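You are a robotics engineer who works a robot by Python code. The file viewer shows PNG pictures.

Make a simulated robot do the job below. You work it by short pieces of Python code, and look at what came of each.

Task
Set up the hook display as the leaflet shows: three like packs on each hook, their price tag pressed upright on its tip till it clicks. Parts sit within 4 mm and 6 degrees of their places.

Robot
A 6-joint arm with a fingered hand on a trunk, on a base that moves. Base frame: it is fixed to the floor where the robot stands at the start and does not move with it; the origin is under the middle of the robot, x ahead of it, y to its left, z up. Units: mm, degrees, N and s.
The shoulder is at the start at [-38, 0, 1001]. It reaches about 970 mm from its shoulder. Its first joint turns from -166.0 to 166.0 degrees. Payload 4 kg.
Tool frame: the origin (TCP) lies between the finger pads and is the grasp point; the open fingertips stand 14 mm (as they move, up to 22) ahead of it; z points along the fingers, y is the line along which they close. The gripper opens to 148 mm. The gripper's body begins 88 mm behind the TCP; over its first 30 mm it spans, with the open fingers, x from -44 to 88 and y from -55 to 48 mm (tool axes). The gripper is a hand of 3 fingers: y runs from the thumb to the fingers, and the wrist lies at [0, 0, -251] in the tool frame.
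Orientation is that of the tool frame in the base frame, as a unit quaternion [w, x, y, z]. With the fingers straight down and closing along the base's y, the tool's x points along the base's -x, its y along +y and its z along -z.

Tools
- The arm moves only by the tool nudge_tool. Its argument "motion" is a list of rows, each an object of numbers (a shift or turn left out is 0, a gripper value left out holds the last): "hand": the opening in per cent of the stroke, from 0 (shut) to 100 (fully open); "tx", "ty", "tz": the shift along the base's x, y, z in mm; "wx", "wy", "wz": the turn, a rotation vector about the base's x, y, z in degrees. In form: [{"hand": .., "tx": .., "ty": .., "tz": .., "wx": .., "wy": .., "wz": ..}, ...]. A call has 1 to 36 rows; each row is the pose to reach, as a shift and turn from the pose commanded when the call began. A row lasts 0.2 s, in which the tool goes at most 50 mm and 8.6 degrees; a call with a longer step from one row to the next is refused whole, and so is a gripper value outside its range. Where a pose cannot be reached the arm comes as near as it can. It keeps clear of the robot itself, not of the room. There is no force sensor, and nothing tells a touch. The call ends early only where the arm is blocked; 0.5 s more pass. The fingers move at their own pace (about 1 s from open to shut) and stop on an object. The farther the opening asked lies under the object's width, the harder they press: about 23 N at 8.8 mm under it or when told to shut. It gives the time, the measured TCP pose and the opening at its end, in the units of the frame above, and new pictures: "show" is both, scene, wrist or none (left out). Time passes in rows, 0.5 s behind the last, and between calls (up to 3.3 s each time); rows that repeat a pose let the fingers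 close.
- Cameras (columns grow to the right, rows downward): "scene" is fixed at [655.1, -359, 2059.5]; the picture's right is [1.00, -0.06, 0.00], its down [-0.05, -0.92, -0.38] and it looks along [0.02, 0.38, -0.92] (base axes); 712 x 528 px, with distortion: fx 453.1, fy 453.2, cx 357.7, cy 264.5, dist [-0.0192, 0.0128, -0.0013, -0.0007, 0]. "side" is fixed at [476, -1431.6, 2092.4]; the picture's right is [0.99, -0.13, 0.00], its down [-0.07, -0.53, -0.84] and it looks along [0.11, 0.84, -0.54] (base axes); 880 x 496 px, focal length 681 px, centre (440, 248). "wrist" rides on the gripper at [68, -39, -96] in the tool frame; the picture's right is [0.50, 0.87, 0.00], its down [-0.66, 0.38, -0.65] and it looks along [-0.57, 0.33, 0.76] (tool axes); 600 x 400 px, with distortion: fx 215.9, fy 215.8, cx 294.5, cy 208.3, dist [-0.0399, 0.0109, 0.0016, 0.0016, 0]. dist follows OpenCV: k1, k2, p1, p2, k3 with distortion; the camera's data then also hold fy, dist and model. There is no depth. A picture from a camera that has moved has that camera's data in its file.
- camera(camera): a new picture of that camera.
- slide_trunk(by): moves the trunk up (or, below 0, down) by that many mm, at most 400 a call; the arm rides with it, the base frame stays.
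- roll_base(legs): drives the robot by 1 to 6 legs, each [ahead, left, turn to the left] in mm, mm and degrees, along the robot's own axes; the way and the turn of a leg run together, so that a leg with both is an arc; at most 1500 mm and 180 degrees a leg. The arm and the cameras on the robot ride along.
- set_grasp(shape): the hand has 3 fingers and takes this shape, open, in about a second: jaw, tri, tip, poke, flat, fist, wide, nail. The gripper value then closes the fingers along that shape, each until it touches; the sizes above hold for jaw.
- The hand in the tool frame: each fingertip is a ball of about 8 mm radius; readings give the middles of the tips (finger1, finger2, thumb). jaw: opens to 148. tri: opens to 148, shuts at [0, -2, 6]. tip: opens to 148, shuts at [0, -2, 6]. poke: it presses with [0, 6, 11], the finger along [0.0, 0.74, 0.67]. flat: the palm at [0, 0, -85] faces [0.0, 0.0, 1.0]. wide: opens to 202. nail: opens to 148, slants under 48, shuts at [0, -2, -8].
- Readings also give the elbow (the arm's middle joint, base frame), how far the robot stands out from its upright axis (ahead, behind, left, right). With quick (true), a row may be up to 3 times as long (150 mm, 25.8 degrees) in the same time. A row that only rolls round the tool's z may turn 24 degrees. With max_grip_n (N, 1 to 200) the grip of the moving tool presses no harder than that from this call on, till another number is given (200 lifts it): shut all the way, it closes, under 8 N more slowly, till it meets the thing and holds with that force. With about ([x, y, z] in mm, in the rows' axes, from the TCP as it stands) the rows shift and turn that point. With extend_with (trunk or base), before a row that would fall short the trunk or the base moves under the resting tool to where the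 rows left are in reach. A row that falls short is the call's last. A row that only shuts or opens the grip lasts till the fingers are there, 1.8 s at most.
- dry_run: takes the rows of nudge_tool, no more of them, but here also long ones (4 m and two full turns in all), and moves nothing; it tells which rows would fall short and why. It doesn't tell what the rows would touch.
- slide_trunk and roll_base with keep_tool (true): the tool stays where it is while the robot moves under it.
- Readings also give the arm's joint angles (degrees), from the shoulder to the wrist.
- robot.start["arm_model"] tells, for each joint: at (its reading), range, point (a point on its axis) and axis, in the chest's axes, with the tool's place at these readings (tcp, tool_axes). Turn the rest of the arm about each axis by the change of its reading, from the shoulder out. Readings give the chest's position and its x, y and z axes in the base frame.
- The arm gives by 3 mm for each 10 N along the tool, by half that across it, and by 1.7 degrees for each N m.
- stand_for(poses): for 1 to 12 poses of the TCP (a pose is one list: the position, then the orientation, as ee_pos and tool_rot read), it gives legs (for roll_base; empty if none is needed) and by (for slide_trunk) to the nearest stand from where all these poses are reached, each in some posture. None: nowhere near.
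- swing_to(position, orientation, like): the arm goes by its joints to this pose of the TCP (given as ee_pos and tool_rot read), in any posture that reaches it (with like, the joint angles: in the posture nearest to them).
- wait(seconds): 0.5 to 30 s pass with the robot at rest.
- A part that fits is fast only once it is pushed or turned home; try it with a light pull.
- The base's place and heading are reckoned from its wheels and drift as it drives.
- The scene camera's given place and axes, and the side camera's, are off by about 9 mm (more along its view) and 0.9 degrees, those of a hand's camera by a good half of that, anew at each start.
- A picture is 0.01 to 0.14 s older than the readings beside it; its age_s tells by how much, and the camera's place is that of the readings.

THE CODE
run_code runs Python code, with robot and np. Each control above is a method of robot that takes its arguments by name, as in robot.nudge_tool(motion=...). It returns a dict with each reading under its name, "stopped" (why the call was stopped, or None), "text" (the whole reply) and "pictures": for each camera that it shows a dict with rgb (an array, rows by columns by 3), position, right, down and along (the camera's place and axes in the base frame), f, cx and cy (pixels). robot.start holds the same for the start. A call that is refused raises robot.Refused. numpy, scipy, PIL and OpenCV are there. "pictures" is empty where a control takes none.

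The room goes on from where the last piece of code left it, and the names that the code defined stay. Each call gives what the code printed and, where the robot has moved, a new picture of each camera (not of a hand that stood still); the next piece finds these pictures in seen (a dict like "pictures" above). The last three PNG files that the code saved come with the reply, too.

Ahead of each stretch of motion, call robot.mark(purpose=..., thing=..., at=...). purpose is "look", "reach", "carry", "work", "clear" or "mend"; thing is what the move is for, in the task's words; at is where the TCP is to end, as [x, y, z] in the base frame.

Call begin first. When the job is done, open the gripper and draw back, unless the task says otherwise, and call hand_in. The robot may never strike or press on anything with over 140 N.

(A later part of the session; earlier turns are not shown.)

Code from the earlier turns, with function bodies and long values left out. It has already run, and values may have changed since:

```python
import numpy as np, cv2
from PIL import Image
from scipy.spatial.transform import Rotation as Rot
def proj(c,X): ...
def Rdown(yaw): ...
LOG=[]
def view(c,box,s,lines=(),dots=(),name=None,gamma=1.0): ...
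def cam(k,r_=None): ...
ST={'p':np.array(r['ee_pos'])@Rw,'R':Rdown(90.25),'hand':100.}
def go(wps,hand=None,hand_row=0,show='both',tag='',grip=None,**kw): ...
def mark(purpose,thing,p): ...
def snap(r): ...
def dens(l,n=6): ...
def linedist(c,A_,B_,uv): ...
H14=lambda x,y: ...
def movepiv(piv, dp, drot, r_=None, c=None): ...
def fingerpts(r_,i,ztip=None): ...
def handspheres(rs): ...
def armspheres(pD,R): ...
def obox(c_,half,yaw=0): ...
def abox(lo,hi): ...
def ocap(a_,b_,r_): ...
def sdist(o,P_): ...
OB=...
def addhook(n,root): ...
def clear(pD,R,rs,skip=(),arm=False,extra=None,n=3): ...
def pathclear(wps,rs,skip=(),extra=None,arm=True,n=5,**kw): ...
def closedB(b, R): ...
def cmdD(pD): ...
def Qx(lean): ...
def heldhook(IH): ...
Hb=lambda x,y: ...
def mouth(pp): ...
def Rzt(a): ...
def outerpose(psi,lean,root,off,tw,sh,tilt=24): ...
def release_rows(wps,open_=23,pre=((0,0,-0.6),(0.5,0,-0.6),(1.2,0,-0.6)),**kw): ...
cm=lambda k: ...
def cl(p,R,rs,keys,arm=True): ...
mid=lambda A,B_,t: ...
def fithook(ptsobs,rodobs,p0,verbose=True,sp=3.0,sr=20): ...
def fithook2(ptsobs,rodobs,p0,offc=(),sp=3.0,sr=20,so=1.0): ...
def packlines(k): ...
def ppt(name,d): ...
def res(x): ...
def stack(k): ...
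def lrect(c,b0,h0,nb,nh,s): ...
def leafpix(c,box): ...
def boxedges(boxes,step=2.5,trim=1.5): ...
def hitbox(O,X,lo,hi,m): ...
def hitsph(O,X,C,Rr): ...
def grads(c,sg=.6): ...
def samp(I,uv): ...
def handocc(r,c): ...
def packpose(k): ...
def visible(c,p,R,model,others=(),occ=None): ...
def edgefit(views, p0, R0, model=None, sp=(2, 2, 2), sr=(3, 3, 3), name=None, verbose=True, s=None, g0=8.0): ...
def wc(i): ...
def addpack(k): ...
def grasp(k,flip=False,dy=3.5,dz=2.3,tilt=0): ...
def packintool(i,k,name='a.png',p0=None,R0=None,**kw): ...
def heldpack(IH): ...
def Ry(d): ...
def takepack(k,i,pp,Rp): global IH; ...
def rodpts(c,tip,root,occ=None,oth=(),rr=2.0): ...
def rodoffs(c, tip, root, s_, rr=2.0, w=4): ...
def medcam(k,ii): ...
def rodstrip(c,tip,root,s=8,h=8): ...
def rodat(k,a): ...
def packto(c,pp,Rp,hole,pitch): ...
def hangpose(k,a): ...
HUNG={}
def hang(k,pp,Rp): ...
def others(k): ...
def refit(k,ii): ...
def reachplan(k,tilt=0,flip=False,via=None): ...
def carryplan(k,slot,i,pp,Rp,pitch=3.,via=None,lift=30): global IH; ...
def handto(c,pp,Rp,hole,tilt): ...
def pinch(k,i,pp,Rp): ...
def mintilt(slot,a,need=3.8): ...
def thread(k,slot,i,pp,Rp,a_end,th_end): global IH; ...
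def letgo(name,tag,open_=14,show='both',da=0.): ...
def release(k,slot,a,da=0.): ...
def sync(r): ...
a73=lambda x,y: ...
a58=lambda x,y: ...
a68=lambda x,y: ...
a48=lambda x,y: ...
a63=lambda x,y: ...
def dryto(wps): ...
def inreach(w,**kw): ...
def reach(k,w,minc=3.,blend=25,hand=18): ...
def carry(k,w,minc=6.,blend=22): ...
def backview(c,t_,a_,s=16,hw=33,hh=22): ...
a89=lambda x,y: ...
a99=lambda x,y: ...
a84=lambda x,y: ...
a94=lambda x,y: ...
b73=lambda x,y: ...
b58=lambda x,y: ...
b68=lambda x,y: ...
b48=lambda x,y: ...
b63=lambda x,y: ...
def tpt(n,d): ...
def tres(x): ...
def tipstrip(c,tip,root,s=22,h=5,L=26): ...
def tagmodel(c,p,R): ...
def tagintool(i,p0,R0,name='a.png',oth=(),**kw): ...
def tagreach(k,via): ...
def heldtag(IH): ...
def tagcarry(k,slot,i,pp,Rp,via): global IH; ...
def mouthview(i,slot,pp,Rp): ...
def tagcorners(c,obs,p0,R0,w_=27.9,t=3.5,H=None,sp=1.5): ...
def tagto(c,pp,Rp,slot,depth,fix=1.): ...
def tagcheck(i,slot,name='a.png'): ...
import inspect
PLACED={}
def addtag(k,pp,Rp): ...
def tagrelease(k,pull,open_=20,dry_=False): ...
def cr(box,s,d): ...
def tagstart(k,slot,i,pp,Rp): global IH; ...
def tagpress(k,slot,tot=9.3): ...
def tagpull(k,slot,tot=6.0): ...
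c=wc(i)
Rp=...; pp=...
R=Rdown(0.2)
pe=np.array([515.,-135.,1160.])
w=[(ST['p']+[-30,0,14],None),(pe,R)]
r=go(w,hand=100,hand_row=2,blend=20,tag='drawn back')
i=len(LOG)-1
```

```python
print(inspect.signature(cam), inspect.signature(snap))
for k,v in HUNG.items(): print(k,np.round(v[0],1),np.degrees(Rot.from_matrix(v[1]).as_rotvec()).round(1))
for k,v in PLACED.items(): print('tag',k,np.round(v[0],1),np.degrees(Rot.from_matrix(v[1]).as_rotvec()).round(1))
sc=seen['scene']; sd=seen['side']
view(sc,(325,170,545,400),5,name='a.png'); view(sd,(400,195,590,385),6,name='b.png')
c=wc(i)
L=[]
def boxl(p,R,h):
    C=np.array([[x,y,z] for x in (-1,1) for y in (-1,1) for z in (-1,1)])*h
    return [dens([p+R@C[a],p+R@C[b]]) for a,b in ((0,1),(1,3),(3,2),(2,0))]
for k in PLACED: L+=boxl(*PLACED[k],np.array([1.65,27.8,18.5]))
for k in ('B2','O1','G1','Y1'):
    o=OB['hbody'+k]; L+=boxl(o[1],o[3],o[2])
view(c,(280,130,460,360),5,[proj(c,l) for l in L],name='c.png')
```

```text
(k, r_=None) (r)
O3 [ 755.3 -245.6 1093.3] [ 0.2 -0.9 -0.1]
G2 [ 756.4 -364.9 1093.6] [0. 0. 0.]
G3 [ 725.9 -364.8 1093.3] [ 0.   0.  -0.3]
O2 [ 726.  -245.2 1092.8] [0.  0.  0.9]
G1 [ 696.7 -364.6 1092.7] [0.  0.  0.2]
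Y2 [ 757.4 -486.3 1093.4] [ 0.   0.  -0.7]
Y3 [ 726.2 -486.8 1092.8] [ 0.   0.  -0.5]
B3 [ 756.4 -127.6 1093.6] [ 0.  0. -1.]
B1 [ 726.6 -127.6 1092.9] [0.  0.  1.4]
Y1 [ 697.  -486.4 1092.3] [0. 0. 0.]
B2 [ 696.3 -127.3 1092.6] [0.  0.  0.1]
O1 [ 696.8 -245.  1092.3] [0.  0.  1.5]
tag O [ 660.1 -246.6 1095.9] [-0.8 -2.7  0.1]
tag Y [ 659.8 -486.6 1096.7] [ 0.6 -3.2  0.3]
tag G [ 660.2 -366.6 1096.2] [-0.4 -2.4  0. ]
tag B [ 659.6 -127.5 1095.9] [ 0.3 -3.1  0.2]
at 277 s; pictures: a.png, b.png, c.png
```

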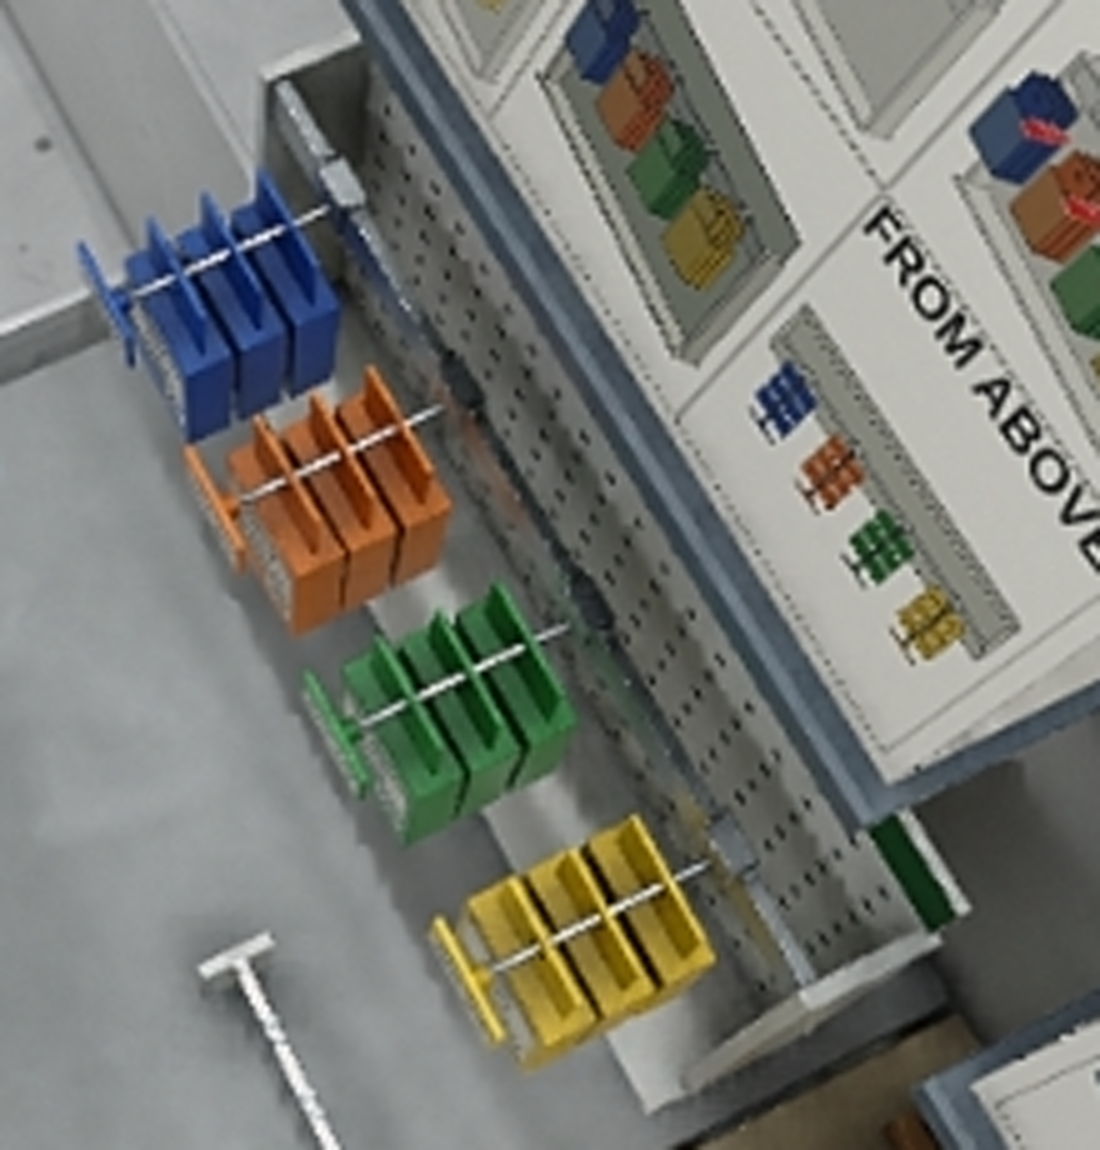

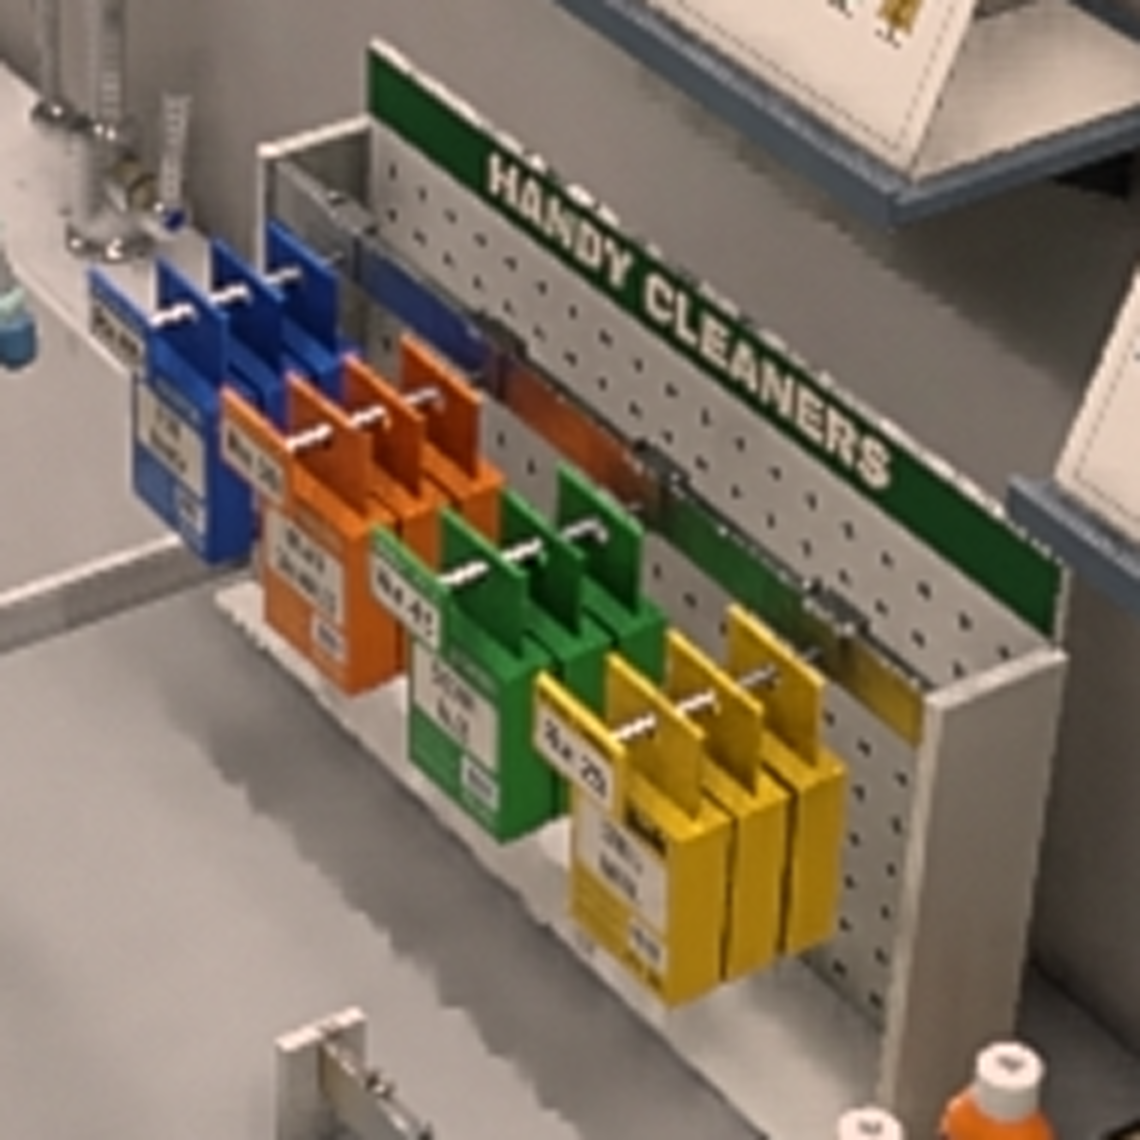

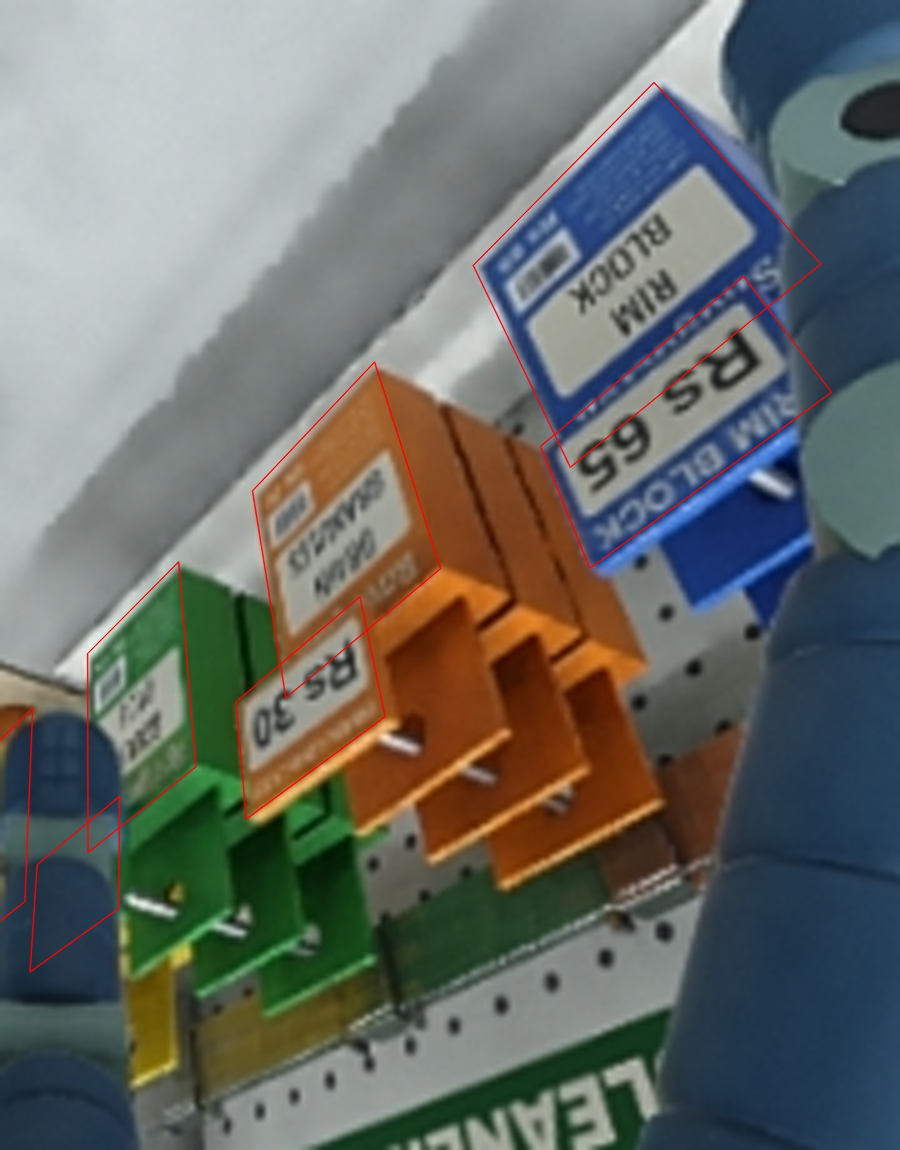

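```python
def nrm(a):
    a=cv2.GaussianBlur(a.astype(np.float32),(0,0),1.0); return a/np.median(a.reshape(-1,3),0)*128
s0=robot.start['pictures']
for k,n_ in (('scene','a.png'),('side','b.png')):
    if k in s0:
        d=np.abs(nrm(s0[k]['rgb'])-nrm(seen[k]['rgb'])).max(2)
        Image.fromarray(np.vstack([s0[k]['rgb'],np.repeat(np.clip(d*4,0,255).astype(np.uint8)[...,None],3,2)])).save(n_)
```

```text
at 277 s; pictures: a.png, b.png
```

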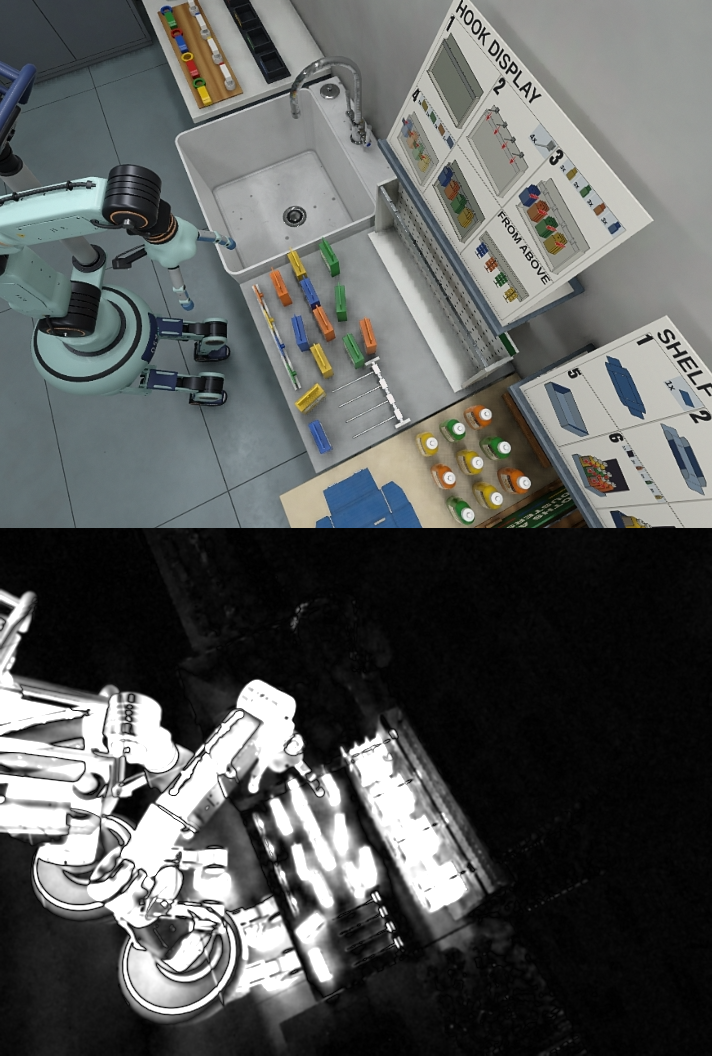

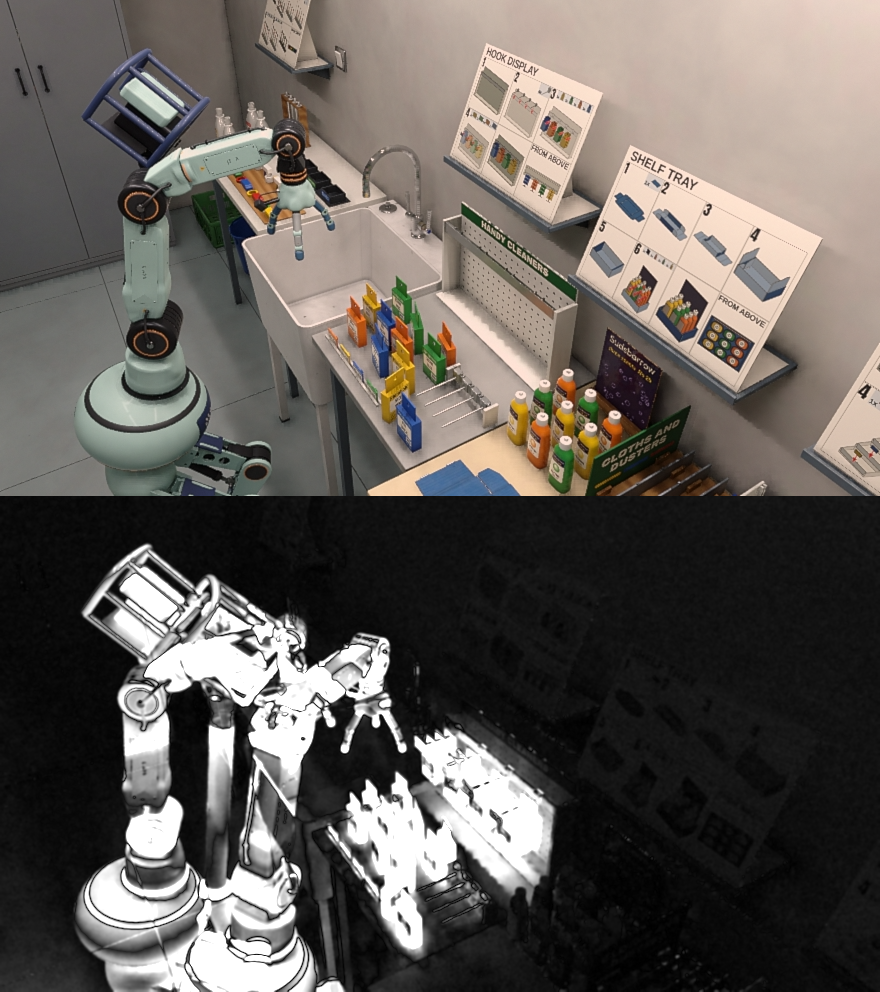

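Request:
hand_in()

```text
Handed in.
```

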